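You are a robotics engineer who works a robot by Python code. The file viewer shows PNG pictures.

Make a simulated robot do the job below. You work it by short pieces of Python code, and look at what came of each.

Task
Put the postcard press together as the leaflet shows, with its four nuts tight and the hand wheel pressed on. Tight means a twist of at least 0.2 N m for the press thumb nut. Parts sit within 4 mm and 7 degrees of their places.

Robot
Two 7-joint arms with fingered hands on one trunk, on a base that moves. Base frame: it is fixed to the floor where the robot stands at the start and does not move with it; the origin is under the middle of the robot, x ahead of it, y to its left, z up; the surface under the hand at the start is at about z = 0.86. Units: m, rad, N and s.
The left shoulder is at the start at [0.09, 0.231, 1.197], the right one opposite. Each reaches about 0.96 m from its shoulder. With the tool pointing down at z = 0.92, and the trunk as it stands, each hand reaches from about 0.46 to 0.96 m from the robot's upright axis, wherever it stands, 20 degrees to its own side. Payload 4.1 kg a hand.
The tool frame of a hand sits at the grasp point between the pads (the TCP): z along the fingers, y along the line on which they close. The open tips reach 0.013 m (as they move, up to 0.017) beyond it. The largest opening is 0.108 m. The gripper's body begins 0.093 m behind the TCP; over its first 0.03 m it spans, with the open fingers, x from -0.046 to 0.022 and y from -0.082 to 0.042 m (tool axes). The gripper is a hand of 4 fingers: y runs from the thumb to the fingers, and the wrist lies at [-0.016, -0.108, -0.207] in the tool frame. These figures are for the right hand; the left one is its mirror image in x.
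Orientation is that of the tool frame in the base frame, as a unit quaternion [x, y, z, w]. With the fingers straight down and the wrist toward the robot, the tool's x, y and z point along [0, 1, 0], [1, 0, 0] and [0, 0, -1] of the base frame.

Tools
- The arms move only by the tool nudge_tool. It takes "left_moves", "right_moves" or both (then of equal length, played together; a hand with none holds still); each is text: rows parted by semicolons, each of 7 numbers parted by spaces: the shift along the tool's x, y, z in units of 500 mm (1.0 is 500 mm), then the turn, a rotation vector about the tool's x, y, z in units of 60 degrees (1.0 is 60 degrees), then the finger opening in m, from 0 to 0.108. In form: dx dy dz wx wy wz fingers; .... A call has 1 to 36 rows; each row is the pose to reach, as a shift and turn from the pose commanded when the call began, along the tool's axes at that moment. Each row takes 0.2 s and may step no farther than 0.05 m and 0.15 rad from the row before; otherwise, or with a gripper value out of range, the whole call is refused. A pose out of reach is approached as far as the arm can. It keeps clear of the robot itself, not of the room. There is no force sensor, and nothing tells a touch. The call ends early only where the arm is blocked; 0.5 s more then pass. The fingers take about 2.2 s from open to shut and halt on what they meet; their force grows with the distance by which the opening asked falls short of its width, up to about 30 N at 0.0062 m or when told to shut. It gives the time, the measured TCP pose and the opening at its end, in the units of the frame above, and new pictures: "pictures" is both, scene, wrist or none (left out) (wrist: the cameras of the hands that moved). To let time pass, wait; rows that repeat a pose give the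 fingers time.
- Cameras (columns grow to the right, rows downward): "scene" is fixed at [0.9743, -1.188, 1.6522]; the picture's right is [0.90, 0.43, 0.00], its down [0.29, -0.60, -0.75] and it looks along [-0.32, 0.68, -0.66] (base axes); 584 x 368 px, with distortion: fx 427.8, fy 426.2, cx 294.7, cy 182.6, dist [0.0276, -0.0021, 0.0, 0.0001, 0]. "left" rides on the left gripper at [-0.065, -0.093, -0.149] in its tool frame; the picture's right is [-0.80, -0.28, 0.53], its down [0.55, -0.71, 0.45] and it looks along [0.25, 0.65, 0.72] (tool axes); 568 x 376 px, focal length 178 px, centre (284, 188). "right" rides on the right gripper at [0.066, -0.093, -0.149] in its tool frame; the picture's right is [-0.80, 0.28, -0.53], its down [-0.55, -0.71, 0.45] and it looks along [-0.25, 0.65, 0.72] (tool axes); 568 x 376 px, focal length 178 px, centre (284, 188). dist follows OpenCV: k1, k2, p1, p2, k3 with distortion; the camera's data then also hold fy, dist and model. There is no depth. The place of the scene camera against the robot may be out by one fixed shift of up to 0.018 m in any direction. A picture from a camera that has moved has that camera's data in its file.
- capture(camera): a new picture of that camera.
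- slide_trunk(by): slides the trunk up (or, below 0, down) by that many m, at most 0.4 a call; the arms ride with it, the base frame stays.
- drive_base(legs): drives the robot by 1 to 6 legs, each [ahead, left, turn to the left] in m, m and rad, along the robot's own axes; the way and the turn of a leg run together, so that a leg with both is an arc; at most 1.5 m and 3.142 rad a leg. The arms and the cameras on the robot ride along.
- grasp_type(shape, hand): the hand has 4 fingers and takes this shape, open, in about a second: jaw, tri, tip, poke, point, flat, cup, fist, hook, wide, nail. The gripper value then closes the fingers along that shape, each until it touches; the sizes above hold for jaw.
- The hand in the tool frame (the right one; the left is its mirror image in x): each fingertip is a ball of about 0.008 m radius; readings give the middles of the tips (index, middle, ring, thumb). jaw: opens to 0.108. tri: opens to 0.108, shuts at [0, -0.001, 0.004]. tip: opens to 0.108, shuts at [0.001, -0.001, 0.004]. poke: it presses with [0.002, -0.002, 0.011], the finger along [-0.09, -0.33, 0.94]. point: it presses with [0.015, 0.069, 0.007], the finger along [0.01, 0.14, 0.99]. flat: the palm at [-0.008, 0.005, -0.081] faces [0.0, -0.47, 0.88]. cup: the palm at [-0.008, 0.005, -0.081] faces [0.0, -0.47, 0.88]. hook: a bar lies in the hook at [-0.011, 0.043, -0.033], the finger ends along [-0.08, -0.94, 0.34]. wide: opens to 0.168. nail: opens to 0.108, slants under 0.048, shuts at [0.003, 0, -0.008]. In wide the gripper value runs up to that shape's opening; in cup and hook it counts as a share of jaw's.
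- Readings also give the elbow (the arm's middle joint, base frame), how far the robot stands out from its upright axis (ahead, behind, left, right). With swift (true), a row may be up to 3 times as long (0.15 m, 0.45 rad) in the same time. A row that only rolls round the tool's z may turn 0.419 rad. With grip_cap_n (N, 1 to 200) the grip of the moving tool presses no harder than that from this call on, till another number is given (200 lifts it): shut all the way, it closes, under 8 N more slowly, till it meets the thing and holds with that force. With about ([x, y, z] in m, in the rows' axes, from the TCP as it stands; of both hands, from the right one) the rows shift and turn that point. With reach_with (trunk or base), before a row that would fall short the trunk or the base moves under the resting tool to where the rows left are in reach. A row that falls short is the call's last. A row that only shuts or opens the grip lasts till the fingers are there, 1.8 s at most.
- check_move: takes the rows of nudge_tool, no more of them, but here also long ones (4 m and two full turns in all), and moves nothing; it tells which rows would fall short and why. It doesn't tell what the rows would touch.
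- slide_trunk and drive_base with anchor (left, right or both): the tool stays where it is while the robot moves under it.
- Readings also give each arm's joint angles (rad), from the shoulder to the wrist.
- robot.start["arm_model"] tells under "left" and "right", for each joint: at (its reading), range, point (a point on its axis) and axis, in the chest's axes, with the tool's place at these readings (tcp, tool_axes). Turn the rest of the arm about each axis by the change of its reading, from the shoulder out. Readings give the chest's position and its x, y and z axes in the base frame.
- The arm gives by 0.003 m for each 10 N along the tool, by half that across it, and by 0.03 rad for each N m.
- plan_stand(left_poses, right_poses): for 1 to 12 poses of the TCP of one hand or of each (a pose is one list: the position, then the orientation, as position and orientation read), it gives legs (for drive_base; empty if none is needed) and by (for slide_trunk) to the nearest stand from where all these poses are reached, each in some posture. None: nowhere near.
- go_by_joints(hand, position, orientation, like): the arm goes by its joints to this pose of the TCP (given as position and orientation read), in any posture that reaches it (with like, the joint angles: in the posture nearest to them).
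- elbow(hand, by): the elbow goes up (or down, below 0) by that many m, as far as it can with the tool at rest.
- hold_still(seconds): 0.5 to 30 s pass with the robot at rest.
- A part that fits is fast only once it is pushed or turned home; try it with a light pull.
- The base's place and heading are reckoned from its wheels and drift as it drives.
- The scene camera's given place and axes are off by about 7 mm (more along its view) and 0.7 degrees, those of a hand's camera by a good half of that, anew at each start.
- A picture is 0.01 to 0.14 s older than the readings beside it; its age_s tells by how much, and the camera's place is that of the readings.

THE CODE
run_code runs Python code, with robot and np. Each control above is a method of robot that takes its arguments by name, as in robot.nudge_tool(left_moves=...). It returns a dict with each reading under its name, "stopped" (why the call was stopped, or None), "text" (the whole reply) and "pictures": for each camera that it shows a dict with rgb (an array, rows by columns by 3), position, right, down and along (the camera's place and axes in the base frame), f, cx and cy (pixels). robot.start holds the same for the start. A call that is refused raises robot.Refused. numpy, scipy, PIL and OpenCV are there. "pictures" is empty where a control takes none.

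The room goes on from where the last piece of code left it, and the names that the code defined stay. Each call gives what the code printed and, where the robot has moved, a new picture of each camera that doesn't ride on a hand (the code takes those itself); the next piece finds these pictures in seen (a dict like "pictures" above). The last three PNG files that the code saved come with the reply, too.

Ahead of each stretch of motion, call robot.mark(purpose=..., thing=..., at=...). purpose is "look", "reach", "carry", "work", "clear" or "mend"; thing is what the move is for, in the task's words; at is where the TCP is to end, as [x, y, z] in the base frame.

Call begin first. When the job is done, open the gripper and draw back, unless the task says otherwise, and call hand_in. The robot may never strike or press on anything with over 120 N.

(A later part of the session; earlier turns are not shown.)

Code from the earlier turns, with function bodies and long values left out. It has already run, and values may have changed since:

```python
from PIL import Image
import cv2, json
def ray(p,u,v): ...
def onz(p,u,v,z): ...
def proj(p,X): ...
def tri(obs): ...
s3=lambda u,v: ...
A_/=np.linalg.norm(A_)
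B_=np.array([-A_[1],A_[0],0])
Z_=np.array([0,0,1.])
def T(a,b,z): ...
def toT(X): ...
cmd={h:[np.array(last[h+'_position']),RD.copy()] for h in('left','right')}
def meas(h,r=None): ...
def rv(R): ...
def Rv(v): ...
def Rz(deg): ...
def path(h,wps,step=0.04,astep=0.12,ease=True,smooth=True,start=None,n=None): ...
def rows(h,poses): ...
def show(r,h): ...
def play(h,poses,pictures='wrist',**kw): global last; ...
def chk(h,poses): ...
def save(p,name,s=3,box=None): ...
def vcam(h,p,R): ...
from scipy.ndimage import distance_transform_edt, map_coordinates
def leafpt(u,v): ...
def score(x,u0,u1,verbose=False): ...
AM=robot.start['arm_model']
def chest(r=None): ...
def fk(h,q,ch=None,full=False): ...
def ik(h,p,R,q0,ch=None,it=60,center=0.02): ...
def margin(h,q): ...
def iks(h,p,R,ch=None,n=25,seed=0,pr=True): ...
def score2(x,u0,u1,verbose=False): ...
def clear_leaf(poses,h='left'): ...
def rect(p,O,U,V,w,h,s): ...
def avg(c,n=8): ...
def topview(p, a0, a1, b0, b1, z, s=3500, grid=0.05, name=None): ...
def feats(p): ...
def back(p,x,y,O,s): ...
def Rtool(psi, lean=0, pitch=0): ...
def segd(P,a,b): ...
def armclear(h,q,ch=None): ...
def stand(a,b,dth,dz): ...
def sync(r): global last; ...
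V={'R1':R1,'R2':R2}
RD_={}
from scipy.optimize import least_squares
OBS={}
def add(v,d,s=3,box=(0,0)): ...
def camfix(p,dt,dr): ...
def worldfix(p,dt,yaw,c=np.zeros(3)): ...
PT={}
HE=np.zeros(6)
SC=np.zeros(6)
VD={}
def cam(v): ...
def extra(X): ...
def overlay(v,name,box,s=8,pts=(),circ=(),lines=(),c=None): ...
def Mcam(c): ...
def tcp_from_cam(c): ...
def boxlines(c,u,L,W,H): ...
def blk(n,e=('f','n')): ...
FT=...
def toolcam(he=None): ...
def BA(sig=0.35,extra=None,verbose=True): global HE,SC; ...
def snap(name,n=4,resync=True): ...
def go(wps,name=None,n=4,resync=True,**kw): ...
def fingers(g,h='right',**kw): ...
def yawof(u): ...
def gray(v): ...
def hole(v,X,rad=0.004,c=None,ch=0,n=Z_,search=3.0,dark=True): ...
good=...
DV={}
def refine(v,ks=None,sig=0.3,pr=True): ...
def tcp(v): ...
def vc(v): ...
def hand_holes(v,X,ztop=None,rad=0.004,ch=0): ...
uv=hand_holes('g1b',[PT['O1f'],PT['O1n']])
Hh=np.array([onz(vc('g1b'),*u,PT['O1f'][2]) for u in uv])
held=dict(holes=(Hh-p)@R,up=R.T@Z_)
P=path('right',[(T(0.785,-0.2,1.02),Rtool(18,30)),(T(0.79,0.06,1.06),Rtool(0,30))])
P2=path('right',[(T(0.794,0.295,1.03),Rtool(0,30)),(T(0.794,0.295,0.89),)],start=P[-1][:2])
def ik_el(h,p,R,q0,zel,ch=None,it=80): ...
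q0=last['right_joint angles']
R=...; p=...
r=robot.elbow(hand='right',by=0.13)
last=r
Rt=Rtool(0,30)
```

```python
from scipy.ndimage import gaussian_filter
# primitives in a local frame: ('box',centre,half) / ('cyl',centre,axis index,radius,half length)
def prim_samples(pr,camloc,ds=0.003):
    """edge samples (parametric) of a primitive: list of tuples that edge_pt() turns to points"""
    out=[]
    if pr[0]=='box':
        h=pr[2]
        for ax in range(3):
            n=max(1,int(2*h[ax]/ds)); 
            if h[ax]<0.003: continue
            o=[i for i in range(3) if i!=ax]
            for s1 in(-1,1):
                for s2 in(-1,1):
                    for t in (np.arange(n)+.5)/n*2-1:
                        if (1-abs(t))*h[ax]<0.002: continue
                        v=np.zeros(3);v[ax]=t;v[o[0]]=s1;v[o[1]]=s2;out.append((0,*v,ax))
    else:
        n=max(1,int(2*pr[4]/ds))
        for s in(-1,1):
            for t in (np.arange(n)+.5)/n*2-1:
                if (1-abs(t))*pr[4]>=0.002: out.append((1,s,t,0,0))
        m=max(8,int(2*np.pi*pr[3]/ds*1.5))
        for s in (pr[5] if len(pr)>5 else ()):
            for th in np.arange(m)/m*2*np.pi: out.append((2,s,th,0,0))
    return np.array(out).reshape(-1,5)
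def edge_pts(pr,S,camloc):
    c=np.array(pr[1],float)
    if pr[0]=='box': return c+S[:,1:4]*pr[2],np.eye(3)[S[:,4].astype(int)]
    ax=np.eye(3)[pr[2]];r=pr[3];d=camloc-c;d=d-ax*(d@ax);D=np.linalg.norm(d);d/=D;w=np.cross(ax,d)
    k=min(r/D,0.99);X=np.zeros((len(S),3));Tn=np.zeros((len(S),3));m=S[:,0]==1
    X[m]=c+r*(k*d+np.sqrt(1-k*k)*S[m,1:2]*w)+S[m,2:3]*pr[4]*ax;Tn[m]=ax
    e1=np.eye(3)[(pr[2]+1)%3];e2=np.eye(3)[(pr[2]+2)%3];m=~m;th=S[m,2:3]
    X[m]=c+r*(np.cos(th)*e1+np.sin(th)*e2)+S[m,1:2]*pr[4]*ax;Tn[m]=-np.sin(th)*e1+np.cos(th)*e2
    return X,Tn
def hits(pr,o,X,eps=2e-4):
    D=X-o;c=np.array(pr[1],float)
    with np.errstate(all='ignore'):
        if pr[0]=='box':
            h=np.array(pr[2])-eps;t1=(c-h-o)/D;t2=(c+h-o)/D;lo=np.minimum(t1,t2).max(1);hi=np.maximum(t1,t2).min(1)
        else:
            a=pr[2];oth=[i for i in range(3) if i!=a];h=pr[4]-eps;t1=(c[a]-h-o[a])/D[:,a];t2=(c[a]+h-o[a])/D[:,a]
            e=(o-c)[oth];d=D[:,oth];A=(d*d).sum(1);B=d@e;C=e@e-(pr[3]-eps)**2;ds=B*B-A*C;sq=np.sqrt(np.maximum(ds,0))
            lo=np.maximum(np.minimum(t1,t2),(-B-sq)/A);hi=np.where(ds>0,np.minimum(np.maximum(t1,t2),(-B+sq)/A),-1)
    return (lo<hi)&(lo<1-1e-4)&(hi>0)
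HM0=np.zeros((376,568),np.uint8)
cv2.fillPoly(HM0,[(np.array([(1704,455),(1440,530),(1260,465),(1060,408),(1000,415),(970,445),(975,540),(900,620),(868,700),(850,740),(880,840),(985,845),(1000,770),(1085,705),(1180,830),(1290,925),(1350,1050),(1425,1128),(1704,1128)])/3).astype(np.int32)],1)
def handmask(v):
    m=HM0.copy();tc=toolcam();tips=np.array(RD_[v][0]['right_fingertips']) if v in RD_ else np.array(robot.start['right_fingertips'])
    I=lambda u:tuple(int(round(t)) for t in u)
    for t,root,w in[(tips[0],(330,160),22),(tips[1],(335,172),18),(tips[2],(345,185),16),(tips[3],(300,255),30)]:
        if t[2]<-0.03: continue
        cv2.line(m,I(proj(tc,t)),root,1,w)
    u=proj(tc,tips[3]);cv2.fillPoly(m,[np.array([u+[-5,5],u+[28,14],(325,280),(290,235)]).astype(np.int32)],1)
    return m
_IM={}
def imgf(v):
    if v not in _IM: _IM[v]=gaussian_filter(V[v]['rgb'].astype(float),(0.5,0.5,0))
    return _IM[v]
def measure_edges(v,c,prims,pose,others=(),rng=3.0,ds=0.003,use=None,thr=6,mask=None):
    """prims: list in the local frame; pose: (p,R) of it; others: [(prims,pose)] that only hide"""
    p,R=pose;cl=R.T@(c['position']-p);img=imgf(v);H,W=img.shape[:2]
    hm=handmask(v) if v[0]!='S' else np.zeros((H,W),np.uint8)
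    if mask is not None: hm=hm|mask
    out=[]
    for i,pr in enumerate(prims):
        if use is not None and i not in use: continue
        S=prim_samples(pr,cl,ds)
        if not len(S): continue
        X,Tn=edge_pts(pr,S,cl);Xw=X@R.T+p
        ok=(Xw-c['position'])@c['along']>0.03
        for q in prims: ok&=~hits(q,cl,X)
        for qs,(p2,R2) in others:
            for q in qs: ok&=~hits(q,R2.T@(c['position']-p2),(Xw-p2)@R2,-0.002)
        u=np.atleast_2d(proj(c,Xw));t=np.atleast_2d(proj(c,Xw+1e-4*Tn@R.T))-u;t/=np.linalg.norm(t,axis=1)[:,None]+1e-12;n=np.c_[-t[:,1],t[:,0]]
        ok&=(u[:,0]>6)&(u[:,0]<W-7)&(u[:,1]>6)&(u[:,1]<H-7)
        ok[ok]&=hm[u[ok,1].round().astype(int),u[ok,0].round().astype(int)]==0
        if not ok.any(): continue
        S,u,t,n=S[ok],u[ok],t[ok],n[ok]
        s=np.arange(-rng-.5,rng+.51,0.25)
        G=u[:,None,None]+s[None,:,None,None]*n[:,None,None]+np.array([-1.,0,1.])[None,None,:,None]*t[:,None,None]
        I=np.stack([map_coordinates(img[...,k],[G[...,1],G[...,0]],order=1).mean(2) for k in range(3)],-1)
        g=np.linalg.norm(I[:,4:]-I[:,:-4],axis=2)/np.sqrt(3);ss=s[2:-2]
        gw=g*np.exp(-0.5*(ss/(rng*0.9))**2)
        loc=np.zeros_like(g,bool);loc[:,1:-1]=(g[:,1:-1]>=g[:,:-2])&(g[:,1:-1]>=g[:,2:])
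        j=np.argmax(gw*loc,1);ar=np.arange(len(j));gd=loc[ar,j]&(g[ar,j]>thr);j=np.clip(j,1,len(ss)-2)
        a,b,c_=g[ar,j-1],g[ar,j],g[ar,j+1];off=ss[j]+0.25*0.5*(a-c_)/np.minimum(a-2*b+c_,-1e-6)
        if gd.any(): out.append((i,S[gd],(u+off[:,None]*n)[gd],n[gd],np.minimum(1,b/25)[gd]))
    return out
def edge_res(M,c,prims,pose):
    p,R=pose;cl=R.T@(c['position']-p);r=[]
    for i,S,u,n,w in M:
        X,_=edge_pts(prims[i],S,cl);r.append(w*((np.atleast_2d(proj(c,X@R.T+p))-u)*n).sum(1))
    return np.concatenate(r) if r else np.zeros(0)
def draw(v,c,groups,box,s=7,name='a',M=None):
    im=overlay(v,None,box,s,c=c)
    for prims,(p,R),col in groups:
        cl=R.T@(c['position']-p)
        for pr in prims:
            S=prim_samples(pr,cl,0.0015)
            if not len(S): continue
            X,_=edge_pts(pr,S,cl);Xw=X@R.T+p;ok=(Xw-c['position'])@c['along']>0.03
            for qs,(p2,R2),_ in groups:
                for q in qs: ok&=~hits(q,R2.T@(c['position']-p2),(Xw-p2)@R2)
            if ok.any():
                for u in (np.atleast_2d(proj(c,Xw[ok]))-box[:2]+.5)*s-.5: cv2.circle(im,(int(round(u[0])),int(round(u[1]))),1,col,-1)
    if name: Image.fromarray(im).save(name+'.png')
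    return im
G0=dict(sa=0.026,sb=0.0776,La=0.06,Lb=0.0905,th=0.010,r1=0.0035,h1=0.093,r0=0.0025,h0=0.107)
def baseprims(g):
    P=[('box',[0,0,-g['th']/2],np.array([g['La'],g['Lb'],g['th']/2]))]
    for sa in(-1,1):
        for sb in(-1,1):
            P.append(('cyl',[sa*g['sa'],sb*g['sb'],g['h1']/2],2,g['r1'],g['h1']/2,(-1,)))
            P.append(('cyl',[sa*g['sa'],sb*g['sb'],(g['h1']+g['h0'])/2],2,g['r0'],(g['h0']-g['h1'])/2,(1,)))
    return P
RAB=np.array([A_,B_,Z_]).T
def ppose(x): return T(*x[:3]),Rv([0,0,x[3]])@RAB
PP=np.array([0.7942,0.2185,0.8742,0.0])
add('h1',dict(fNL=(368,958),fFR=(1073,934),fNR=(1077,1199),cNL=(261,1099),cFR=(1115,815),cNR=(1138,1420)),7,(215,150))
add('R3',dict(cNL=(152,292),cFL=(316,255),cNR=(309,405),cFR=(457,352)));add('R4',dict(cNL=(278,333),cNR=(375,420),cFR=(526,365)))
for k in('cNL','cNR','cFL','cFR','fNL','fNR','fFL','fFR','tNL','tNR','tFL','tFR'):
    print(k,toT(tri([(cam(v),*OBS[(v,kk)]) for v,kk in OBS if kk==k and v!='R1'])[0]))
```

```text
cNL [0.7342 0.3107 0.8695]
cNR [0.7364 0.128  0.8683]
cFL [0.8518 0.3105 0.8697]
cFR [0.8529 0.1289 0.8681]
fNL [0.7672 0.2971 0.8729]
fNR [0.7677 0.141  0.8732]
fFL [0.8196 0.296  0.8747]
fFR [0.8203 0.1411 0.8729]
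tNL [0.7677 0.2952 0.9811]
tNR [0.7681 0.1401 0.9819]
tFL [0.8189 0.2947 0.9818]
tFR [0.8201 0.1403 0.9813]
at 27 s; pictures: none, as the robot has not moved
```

```python
GK=list(G0)
DR={}
def vc(v):
    if v[0]=='S': return cam(v)
    return worldfix(camfix(cam(v),np.zeros(3),DR.get(v,np.zeros(3))),DV.get(v,np.zeros(3)),0)
def heldblock(v,H=0.026):
    p,R=tcp(v);h=held['holes'];c=h.mean(0);u=h[0]-h[1];u/=np.linalg.norm(u);up=held['up']-u*(u@held['up']);up/=np.linalg.norm(up)
    return [('box',[0,0,-H/2],np.array([0.038,0.011,H/2]))],(p+R@c,R@np.array([u,np.cross(up,u),up]).T)
EM={}
def joint(eviews,iters=3,sig=0.3,remeasure=True,hide=lambda v:[]):
    global HE,SC,PP
    keep=lambda k:k[0] not in 'tfc'
    names=sorted({k for v,k in OBS if keep(k) and sum(1 for vv,kk in OBS if kk==k and vv!='R1')>=2})
    views=sorted(({v for v,k in OBS if k in names}|set(eviews))-{'R1'}); hv=[v for v in views if v[0]!='S']
    idx={v:([names.index(k) for vv,k in OBS if vv==v and k in names],np.array([OBS[(vv,k)] for vv,k in OBS if vv==v and k in names])) for v in views}
    n1=16+len(GK);n0=n1+6*len(hv)
    for it in range(iters):
        for v in eviews:
            if remeasure or v not in EM: EM[v]=measure_edges(v,vc(v),baseprims(G0),ppose(PP),others=hide(v),rng=3 if it==0 else 1.6)
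        def unpack(x):
            C={}
            for v in views:
                if v[0]=='S': C[v]=camfix(V[v],x[6:9],x[9:12])
                else:
                    j=n1+6*hv.index(v);C[v]=worldfix(camfix(camfix(V[v],x[:3],x[3:6]),np.zeros(3),x[j+3:j+6]),x[j:j+3],0)
            return C,dict(zip(GK,x[16:n1])),x[n0:].reshape(-1,3)
        def f(x):
            C,g,X=unpack(x);r=[];pr=baseprims(g);po=ppose(x[12:16])
            for v,(ii,uv) in idx.items():
                if ii: r.append((np.array([0.5 if names[i][0] in 'mk' else 1 for i in ii])[:,None]*(proj(C[v],X[ii])-uv)/sig).ravel())
            for v in eviews: r.append(edge_res(EM[v],C[v],pr,po)/(sig*2))
            r+=[x[:3]/0.003,x[3:6]/0.006,x[6:9]/0.015,x[9:12]/0.012,(x[n1:n0].reshape(-1,6)/np.array([8e-4]*3+[6e-4]*3)).ravel(),(x[16:n1]-np.array([G0[k] for k in GK]))/0.002]
            tc=toolcam(x[:6]); r+=[(proj(tc,a)-b)/1.0 for a,b in FT]
            D=dict(zip(names,X))
            for grp in (['O1f','O1n','O2f','O2n','O3f','O3n','O4l','O4r'],['W1f','W1n','W2f','W2n'],['N1','N2','N3','N4'],['P1','P2','P3','P4'],['T1l','T1r','T2l'],['mFL','mNL']):
                z=np.array([D[k][2] for k in grp if k in D]); r.append((z-z.mean())/2e-4)
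            return np.concatenate(r)
        x0=np.r_[HE,SC,PP,[G0[k] for k in GK],np.ravel([np.r_[DV.get(v,np.zeros(3)),DR.get(v,np.zeros(3))] for v in hv]),np.ravel([PT[k] if k in PT else tri([(vc(v),*OBS[(v,k)]) for v,kk in OBS if kk==k])[0] for k in names])]
        s=least_squares(f,x0,loss='cauchy',f_scale=1.5,x_scale=1e-3,max_nfev=8);x=s.x
        HE,SC,PP=x[:6],x[6:12],x[12:16];C,g,X=unpack(x);G0.update(g);PT.update(zip(names,X))
        for i,v in enumerate(hv):DV[v]=x[n1+6*i:n1+6*i+3];DR[v]=x[n1+6*i+3:n1+6*i+6]
    sd=np.sqrt(np.diag(np.linalg.inv(s.jac.T@s.jac)))
    print('HE',HE*1000,'sd',sd[:6]*1000);print('SC',SC*1000);print('PP',PP,sd[12:16]*1000);print({k:round(float(a)*1000,2) for k,a in G0.items()})
    for v in hv: print(v,(toT(DV[v])*1000).round(1),(DR[v]*1000).round(1),'edges',(lambda e:(len(e),np.median(np.abs(e)).round(2)))(edge_res(EM[v],C[v],baseprims(G0),ppose(PP))) if v in eviews else '')
G0.update(La=0.0585,Lb=0.091)
import time;t0=time.time()
joint(['R2','R3','R4','g1a','g1c','R5','h1','S'],hide=lambda v:[heldblock(v)] if v in('R5','h1') else [])
print(time.time()-t0)
draw('R5',vc('R5'),[(baseprims(G0),ppose(PP),(0,255,0)),(*heldblock('R5'),(0,255,255))],(110,180,310,310),8,'a');
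draw('h1',vc('h1'),[(baseprims(G0),ppose(PP),(0,255,0)),(*heldblock('h1'),(0,255,255))],(235,180,435,360),7,'b');
```

```text
HE [  3.2139  -3.1035  -2.2621 -13.266  -10.2091  -2.7262] sd [1.0144 2.8552 2.7165 1.0256 2.6018 3.121 ]
SC [ 9.1099 -1.8505 -1.9889  2.7313  2.9493 -3.0599]
PP [0.7938 0.2195 0.87   0.0055] [3.3924 1.5488 2.775  4.0085]
{'sa': 25.96, 'sb': 77.75, 'La': 58.32, 'Lb': 90.89, 'th': 10.23, 'r1': 3.48, 'h1': 93.09, 'r0': 2.37, 'h0': 109.81}
R2 [-0.6  0.7  0.2] [ 2.  -0.5 -0.9] edges (586, np.float64(0.18))
R3 [ 0.2 -0.4  0.4] [ 2.1 -0.   0.1] edges (568, np.float64(0.15))
R4 [-0.6  0.4  0.1] [-0.6  0.2 -1.3] edges (570, np.float64(0.16))
R5 [ 1.3  0.6 -3.4] [ 0.   0.4 -0.1] edges (588, np.float64(0.2))
g1a [-0.8 -0.3  0.9] [ 0.  -0.6  0.3] edges (566, np.float64(0.16))
g1b [-0.7 -1.4 -2.2] [0.1 0.  0. ] edges 
g1c [ 0.6 -0.9  0.2] [-2.7  0.3  0.6] edges (567, np.float64(0.17))
h1 [ 1.7  0.1 -4.4] [-0.3  0.   0.2] edges (319, np.float64(0.28))
16.650585651397705
at 27 s; pictures: a.png, b.png
```

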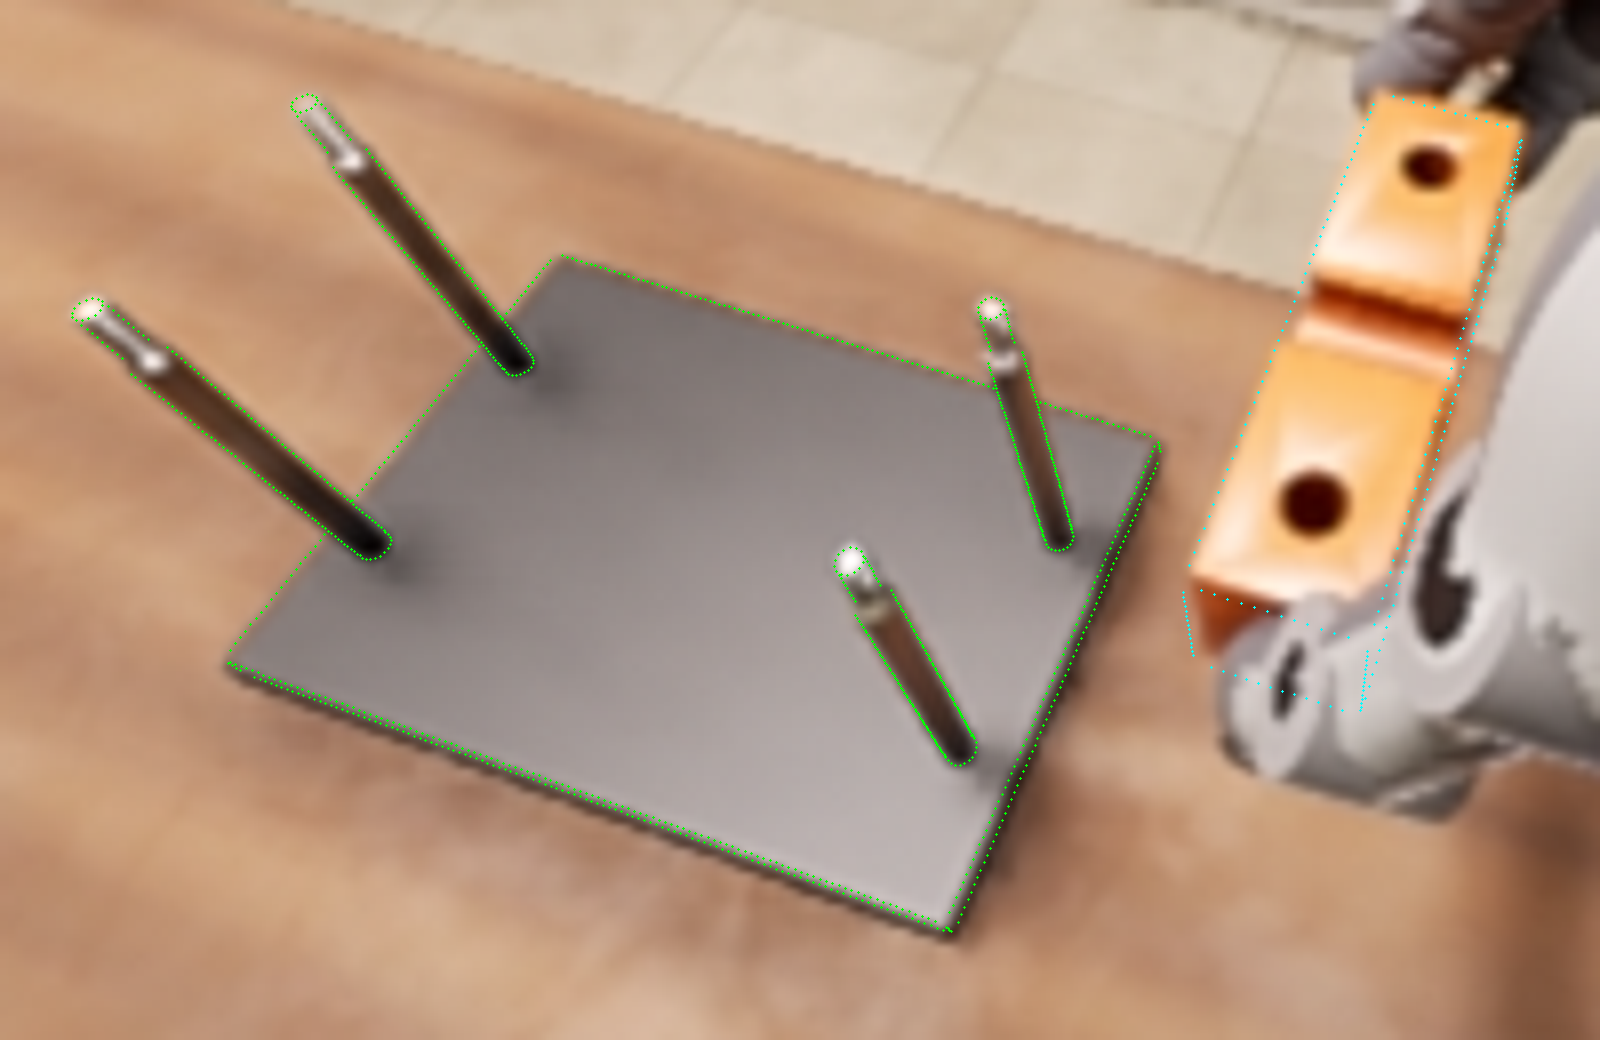

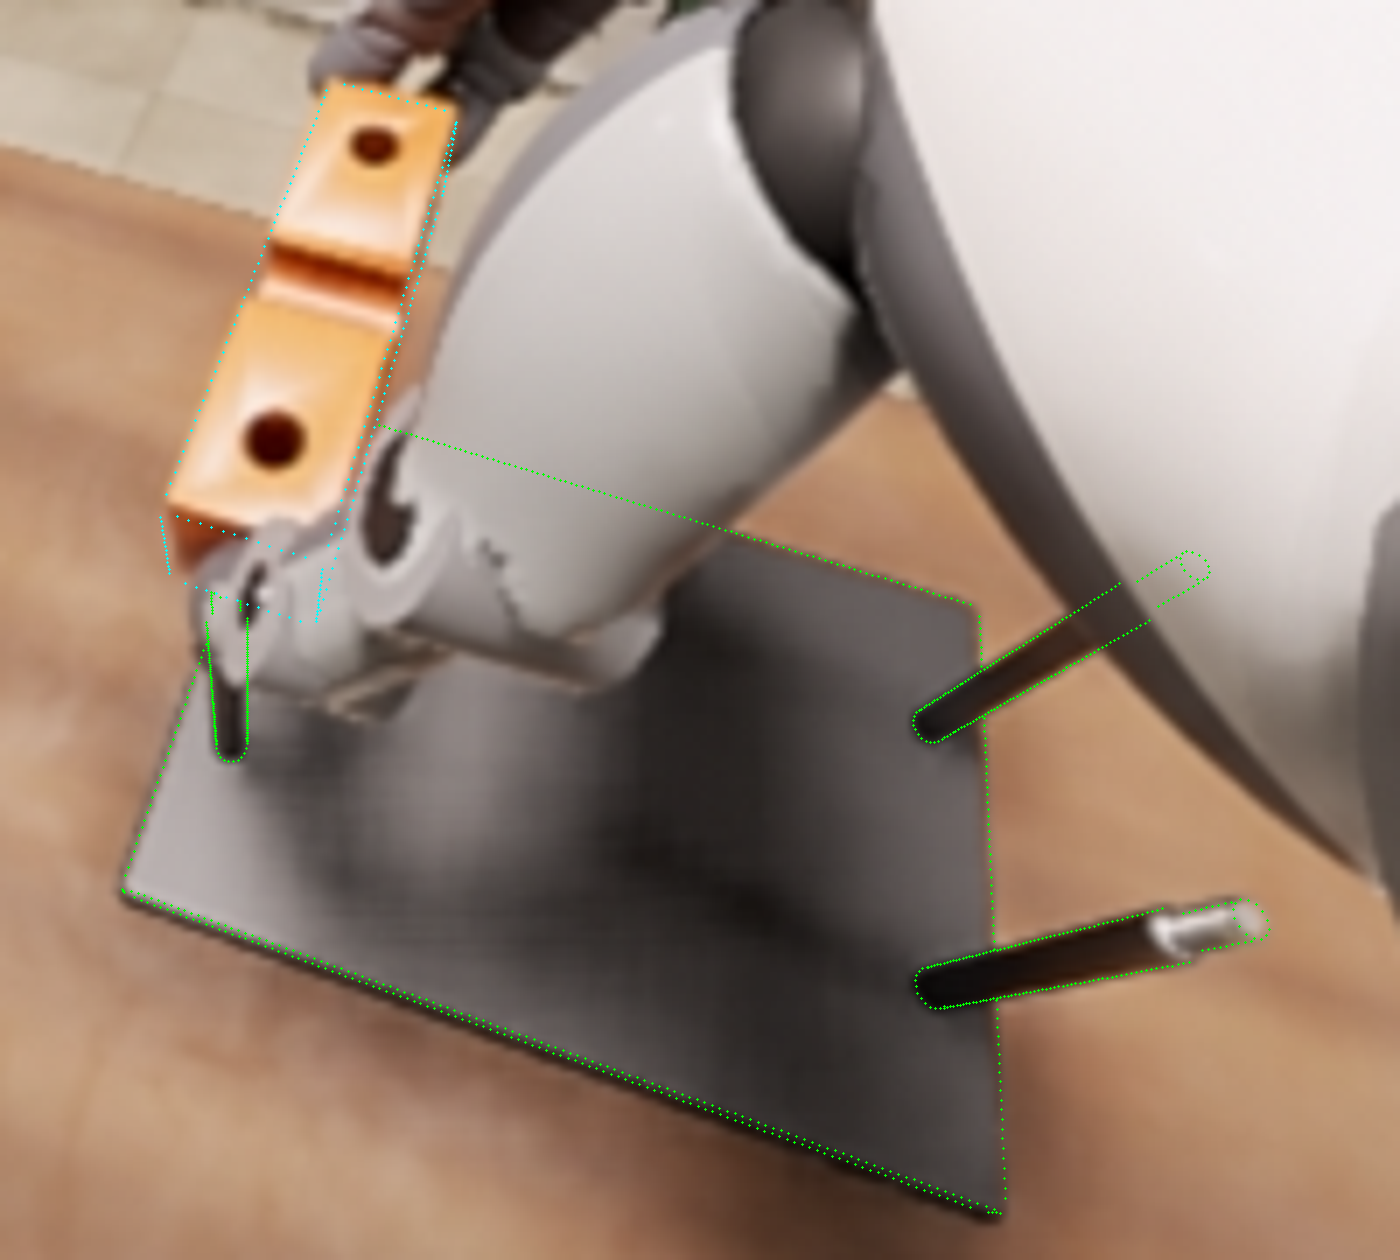

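```python
_ps=prim_samples
def prim_samples(pr,camloc,ds=0.003):
    S=_ps(pr,camloc,ds)
    if pr[0]=='box' and len(pr)>3 and pr[3]=='top': S=S[(S[:,3]==1)]
    return S
_bp=baseprims
def baseprims(g):
    P=_bp(g);P[0]=P[0]+('top',);return P
rob=lambda r,c=1.5:np.sign(r)*c*np.sqrt(np.log1p((r/c)**2))
def joint(eviews,iters=3,sig=0.3,remeasure=True,hide=lambda v:[],pairs=(),rng0=3):
    global HE,SC,PP
    keep=lambda k:k[0] not in 'tfc'
    names=sorted({k for v,k in OBS if keep(k) and sum(1 for vv,kk in OBS if kk==k and vv!='R1')>=2})
    views=sorted(({v for v,k in OBS if k in names}|set(eviews))-{'R1'}); hv=[v for v in views if v[0]!='S']
    idx={v:([names.index(k) for vv,k in OBS if vv==v and k in names],np.array([OBS[(vv,k)] for vv,k in OBS if vv==v and k in names])) for v in views}
    n1=16+len(GK);n0=n1+6*len(hv)
    for it in range(iters):
        for v in eviews:
            if remeasure or v not in EM: EM[v]=measure_edges(v,vc(v),baseprims(G0),ppose(PP),others=hide(v),rng=rng0 if it==0 else 1.6)
        def unpack(x):
            C={}
            for v in views:
                if v[0]=='S': C[v]=camfix(V[v],x[6:9],x[9:12])
                else:
                    j=n1+6*hv.index(v);C[v]=worldfix(camfix(camfix(V[v],x[:3],x[3:6]),np.zeros(3),x[j+3:j+6]),x[j:j+3],0)
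            return C,dict(zip(GK,x[16:n1])),x[n0:].reshape(-1,3)
        def f(x):
            C,g,X=unpack(x);r=[];pr=baseprims(g);po=ppose(x[12:16])
            for v,(ii,uv) in idx.items():
                if ii: r.append(rob((np.array([0.5 if names[i][0] in 'mk' else 1 for i in ii])[:,None]*(proj(C[v],X[ii])-uv)/sig).ravel()))
            for v in eviews: r.append(rob(edge_res(EM[v],C[v],pr,po)/sig)*(0.4 if v in('R5','h1') else 0.2))
            r+=[x[:3]/0.003,x[3:6]/0.006,x[6:9]/0.015,x[9:12]/0.012,(x[n1:n0].reshape(-1,6)/np.array([8e-4]*3+[1e-3]*3)).ravel(),(x[16:n1]-np.array([G0[k] for k in GK]))/0.002]
            tc=toolcam(x[:6]); r+=[(proj(tc,a)-b)/1.0 for a,b in FT]
            D=dict(zip(names,X))
            for grp in (['O1f','O1n','O2f','O2n','O3f','O3n','O4l','O4r'],['W1f','W1n','W2f','W2n'],['N1','N2','N3','N4'],['P1','P2','P3','P4'],['T1l','T1r','T2l'],['mFL','mNL']):
                z=np.array([D[k][2] for k in grp if k in D]); r.append((z-z.mean())/2e-4)
            r.append([(np.linalg.norm(D[a]-D[b])-2*g['sa'])/1e-4 for a,b in[('O1f','O1n'),('O2f','O2n'),('O3f','O3n'),('O4l','O4r'),('W1f','W1n'),('W2f','W2n'),('T1l','T1r')]])
            return np.concatenate(r)
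        x0=np.r_[HE,SC,PP,[G0[k] for k in GK],np.ravel([np.r_[DV.get(v,np.zeros(3)),DR.get(v,np.zeros(3))] for v in hv]),np.ravel([PT[k] if k in PT else tri([(vc(v),*OBS[(v,k)]) for v,kk in OBS if kk==k])[0] for k in names])]
        s=least_squares(f,x0,x_scale=1e-3,max_nfev=10);x=s.x
        HE,SC,PP=x[:6],x[6:12],x[12:16];C,g,X=unpack(x);G0.update(g);PT.update(zip(names,X))
        for i,v in enumerate(hv):DV[v]=x[n1+6*i:n1+6*i+3];DR[v]=x[n1+6*i+3:n1+6*i+6]
    sd=np.sqrt(np.diag(np.linalg.inv(s.jac.T@s.jac)))
    print('HE',HE*1000,'sd',sd[:6]*1000,'tips',[(proj(toolcam(),a)-b).round(1) for a,b in FT]);print('SC',SC*1000);print('PP',PP,sd[12:16]*1000);print({k:round(float(a)*1000,2) for k,a in G0.items()})
    for v in hv: print(v,(toT(DV[v])*1000).round(1),(DR[v]*1000).round(1),'edges',(lambda e:(len(e),np.median(np.abs(e)).round(2)))(edge_res(EM[v],C[v],baseprims(G0),ppose(PP))) if v in eviews else '')
add('R5',dict(k1=(672,243),k2=(727,252),k3=(784,262),k4=(843,273),k5=(904,284)))
joint(['R2','R3','R4','g1a','g1c','R5','h1','S'],hide=lambda v:[heldblock(v)] if v in('R5','h1') else [])
print(toT(PT['O1f']),toT(PT['mFL']))
draw('h1',vc('h1'),[(baseprims(G0),ppose(PP),(0,255,0))],(235,230,435,360),8,'b');
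```

```text
Traceback (most recent call last):
  File "code33", line 48, in <module>
    joint(['R2','R3','R4','g1a','g1c','R5','h1','S'],hide=lambda v:[heldblock(v)] if v in('R5','h1') else [])
    ~~~~~^^^^^^^^^^^^^^^^^^^^^^^^^^^^^^^^^^^^^^^^^^^^^^^^^^^^^^^^^^^^^^^^^^^^^^^^^^^^^^^^^^^^^^^^^^^^^^^^^^^^
  File "code33", line 41, in joint
    s=least_squares(f,x0,x_scale=1e-3,max_nfev=10);x=s.x
  File "code33", line 38, in f
    r.append([(np.linalg.norm(D[a]-D[b])-2*g['sa'])/1e-4 for a,b in[('O1f','O1n'),('O2f','O2n'),('O3f','O3n'),('O4l','O4r'),('W1f','W1n'),('W2f','W2n'),('T1l','T1r')]])
                                   ~^^^
KeyError: 'O4r'
at 27 s; pictures: none, as the robot has not moved
```

```python
OBS[('R2','O4r')]=proj(vc('R2'),PT['O4r']); print(OBS[('R2','O4r')])  # just outside the picture: a stand-in from the earlier fit
joint(['R2','R3','R4','g1a','g1c','R5','h1','S'],hide=lambda v:[heldblock(v)] if v in('R5','h1') else [])
print(toT(PT['O1f']),toT(PT['mFL']))
draw('h1',vc('h1'),[(baseprims(G0),ppose(PP),(0,255,0))],(235,230,435,360),8,'b');
```

```text
[262.6795 383.3008]
HE [  3.5099  -0.373   -1.4638  -8.0181 -12.5089  -2.7288] sd [0.8568 0.8738 1.8512 1.1328 1.2773 1.3381] tips [array([-0.3,  0.2]), array([0.4, 0.2])]
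SC [11.2041  0.2166 -2.8566  4.1823  0.8422 -6.8396]
PP [0.7924 0.2192 0.8711 0.0075] [1.4343 1.0097 1.4217 1.6512]
{'sa': 25.99, 'sb': 77.95, 'La': 58.73, 'Lb': 91.01, 'th': 10.23, 'r1': 3.51, 'h1': 92.96, 'r0': 1.98, 'h0': 109.12}
R2 [-0.6  0.4  0.4] [ 0.3 -0.4 -0.1] edges (483, np.float64(0.17))
R3 [ 0.2 -0.2  0.7] [0.8 0.1 0.5] edges (467, np.float64(0.12))
R4 [-0.4  0.5  0.3] [-0.1 -0.5 -0.6] edges (466, np.float64(0.17))
R5 [ 0.5  0.1 -0.9] [-0.5 -0.1 -0.4] edges (490, np.float64(0.1))
g1a [-0.6  0.3  0.7] [ 0.2 -0.3  0.1] edges (469, np.float64(0.13))
g1b [ 0.6  0.1 -0.6] [ 0.2  0.  -0.2] edges 
g1c [ 0.2 -0.9 -0.1] [-0.4  0.7  0.4] edges (473, np.float64(0.2))
h1 [ 0.2 -0.3 -0.6] [-0.5  0.1  0.1] edges (260, np.float64(0.1))
[ 0.8018 -0.278   0.8925] [ 0.8294 -0.2381  0.8634]
at 27 s; pictures: b.png
```

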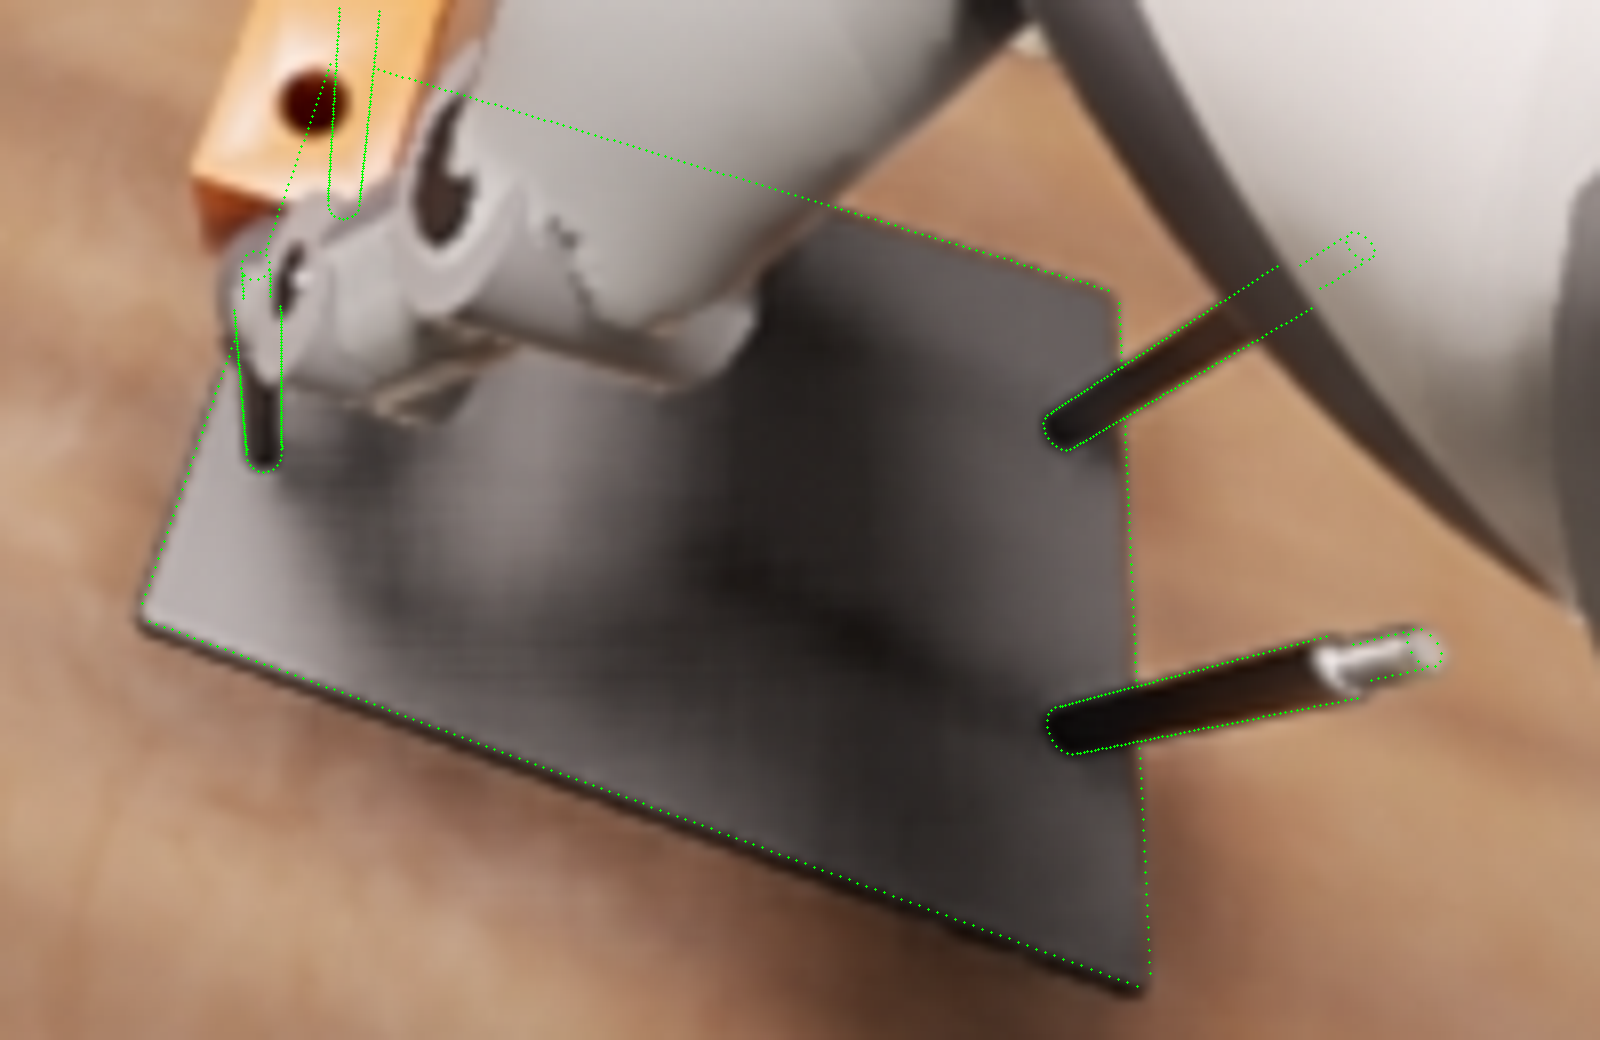

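```python
def tcp(v):
    c=vc(v);tc=toolcam();R=Mcam(c)@Mcam(tc).T;return c['position']-R@tc['position'],R
def take(v,X,ztop,ch=0,rad=0.004,search=3):
    """in-hand pose from the picture taken with the fingers shut and the part still on the mat"""
    global held
    uv=[hole(v,x,rad,c=vc(v),ch=ch,search=search)[0] for x in X];Hh=np.array([onz(vc(v),*u,ztop) for u in uv])
    print('holes on the mat',toT(Hh),'spacing',np.linalg.norm(Hh[0]-Hh[-1])*1000)
    p,R=tcp(v);held=dict(holes=(Hh-p)@R,up=R.T@Z_,ch=ch,rad=rad)
def reheld(v,search=3):
    p,R=tcp(v);c=vc(v);new=[]
    for h in held['holes']:
        X=p+R@h;u,s=hole(v,X,held['rad'],c=c,ch=held['ch'],n=R@held['up'],search=search);o,d=ray(c,*u);n=R@held['up']
        Y=o+d*((X-o)@n)/(d@n);new.append(R.T@(Y-p));print(' hole moved px',(u-proj(c,X)).round(2),'size',round(s,2))
    held['holes']=np.array(new);print(' spacing',np.linalg.norm(new[0]-new[-1])*1000)
def stud(sa,sb,h=None):
    p,R=ppose(PP);return p+R@[sa*G0['sa'],sb*G0['sb'],G0['h0'] if h is None else h]
def target2(sb,ztop):
    """tool pose that sets the held part's two holes on the studs of side sb with its top at ztop"""
    h=held['holes'];u=h[0]-h[1];u/=np.linalg.norm(u);up=held['up']-u*(u@held['up']);up/=np.linalg.norm(up)
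    Rp=ppose(PP)[1];R=Rp@np.array([u,np.cross(up,u),up])
    c=(stud(1,sb)+stud(-1,sb))/2;c[2]=ztop
    return c-R@h.mean(0),R
take('g1b',[PT['O1f'],PT['O1n']],PT['O1f'][2]);print(held)
reheld('g1c');reheld('h1')
cmd['right']=list(tcp('h1'))
ZT=stud(1,1)[2];print('stud top',ZT)
pt,Rt=target2(1,ZT+0.026+0.004);print(toT(pt-cmd['right'][0])*1000,toT(rv(Rt@cmd['right'][1].T)))
```

```text
holes on the mat [[ 0.8017 -0.2778  0.8925]
 [ 0.7546 -0.2992  0.8925]] spacing 51.74332956378182
{'holes': array([[ 0.0033,  0.0266, -0.0029],
       [ 0.0027, -0.0251, -0.0032]]), 'up': array([ 0.5019,  0.0007, -0.8649]), 'ch': 0, 'rad': 0.004}
 hole moved px [-0.44 -0.01] size 0.91
 hole moved px [-0.42  0.25] size 1.0
 spacing 51.94618732009385
 hole moved px [0.   0.09] size 0.96
 hole moved px [0.35 0.09] size 0.97
 spacing 51.80907098022381
stud top 0.9801751719879346
[ -4.2023   6.2321 -19.0267] [ 0.0051  0.003  -0.0094]
at 27 s; pictures: none, as the robot has not moved
```

```python
INST=[]
def locate(v,hide=(),iters=3,pr=True,use=None,rng0=3,sig=0.3,extra_prims=()):
    prims=baseprims(G0)+INST+list(extra_prims);po=ppose(PP)
    x=np.r_[DV.get(v,np.zeros(3)),DR.get(v,np.zeros(3))]
    cf=lambda x:worldfix(camfix(cam(v),np.zeros(3),x[3:]),x[:3],0)
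    for it in range(iters):
        M=measure_edges(v,cf(x),prims,po,others=hide,rng=rng0 if it==0 else 1.6,use=use)
        s=least_squares(lambda x:np.r_[rob(edge_res(M,cf(x),prims,po)/sig)*0.4,x[:3]/0.0012,x[3:]/0.0008],x,x_scale=1e-3);x=s.x
    DV[v],DR[v]=x[:3],x[3:];e=edge_res(M,cf(x),prims,po);sd=np.sqrt(np.diag(np.linalg.inv(s.jac.T@s.jac)))
    if pr: print(v,'shift T mm',(toT(x[:3])*1000).round(2),'rot',(x[3:]*1000).round(1),'sd',(sd[:3]*1000).round(2),'n',len(e),'med',np.median(np.abs(e)).round(2))
def align(v,sb,H=0.026,**kw):
    locate(v,hide=[heldblock(v,H)],**kw);reheld(v);cmd['right']=list(tcp(v));p,R=cmd['right']
    Rp=ppose(PP)[1]
    for h,sa in zip(held['holes'],(1,-1)):
        X=p+R@h;Xb=X-H*R@held['up'];print(' top-stud',(Rp.T@(X-stud(sa,sb))*1000).round(2),'bottom-stud',(Rp.T@(Xb-stud(sa,sb))*1000).round(2))
go([(pt,Rt)],'h1b',resync=False,step=0.015);align('h1b',1)
```

```text
right t 27.8 p [ 0.8434 -0.0445  1.008 ] T [0.7902 0.2982 1.008 ] err mm [-0.204   2.6227  1.9516] rot [0.001 0.008 0.   ] w 0.0698 elbow T [ 0.595 -0.147  1.12 ] q [1.152, 0.583, -1.061, 1.587, 0.583, -1.229, 1.852]  
h1b actual-cmd T mm [-1.3128  2.3332  0.0704] rot [-0.0018  0.0045  0.0026] TCP T [0.7901 0.2982 1.0061]
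h1b shift T mm [-0.13 -1.06  0.11] rot [-0.2  0.3  0.3] sd [0.24 0.39 0.64] n 201 med 0.13
 hole moved px [-0.01  0.01] size 0.95
 hole moved px [-0.01 -0.  ] size 0.97
 spacing 51.79356139499184
 top-stud [-1.53  1.31 30.04] bottom-stud [-1.65  1.26  4.04]
 top-stud [-1.34  1.2  30.28] bottom-stud [-1.46  1.15  4.28]
at 28 s; pictures: scene
```

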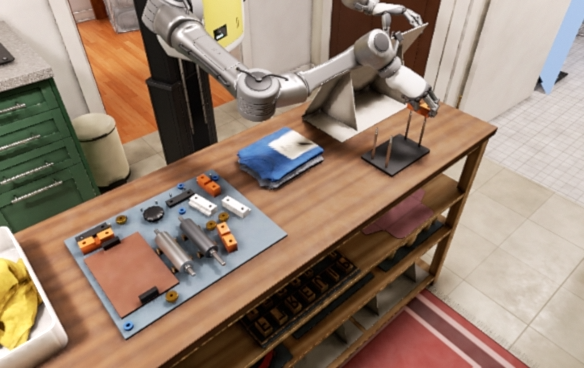

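```python
go([target2(1,ZT+0.026+0.001)],'h1c',resync=False);align('h1c',1)
```

```text
right t 28.5 p [ 0.8428 -0.0448  1.0077] T [0.7898 0.2977 1.0077] err mm [-0.8068  2.3359  4.6516] rot [ 0.007 -0.002  0.004] w 0.0698 elbow T [ 0.591 -0.151  1.119] q [1.145, 0.585, -1.061, 1.587, 0.571, -1.215, 1.854]  
h1c actual-cmd T mm [0.1965 2.     3.1656] rot [ 0.008  -0.0022  0.0031] TCP T [0.7916 0.2979 1.0062]
h1c shift T mm [-1.12 -1.43 -0.02] rot [-0.3  0.3  0.2] sd [0.24 0.38 0.61] n 201 med 0.12
 hole moved px [0.01 0.  ] size 0.94
 hole moved px [-0.   -0.01] size 0.96
 spacing 51.78374659901365
 top-stud [-1.06  0.55 30.19] bottom-stud [-1.    0.76  4.19]
 top-stud [-0.85  0.42 30.08] bottom-stud [-0.8   0.63  4.08]
at 28 s; pictures: scene
```

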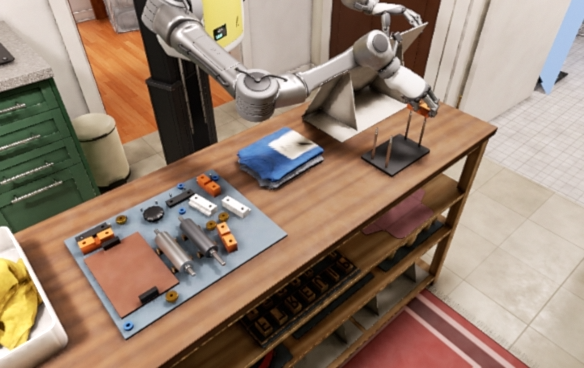

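```python
def bpose(n,e=('f','n')):
    c,u=blk(n,e);u=u*[1,1,0];u/=np.linalg.norm(u);return c,np.array([u,np.cross(Z_,u),Z_]).T
bx=lambda H,L=0.038,W=0.011:[('box',[0,0,-H/2],np.array([L,W,H/2]))]
ims=[]
for H in(0.026,0.030):
    ims.append(np.vstack([draw('S',vc('S'),[(bx(H),bpose(k),(0,255,0)) for k in('O1','O2')],(212,212,280,256),12,None),
      draw('R3',vc('R3'),[(bx(H),bpose('O1'),(0,255,0))],(230,203,298,253),12,None)]))
Image.fromarray(np.hstack(ims)).save('a.png')
V['S2']=avg('scene',6)
draw('S2',vc('S2'),[(baseprims(G0),ppose(PP),(0,255,0)),(*heldblock('h1c'),(0,255,255))],(395,85,450,135),18,'b');
save(V['S2'],'c',18,(395,85,450,135))
```

```text
at 28 s; pictures: a.png, b.png, c.png
```

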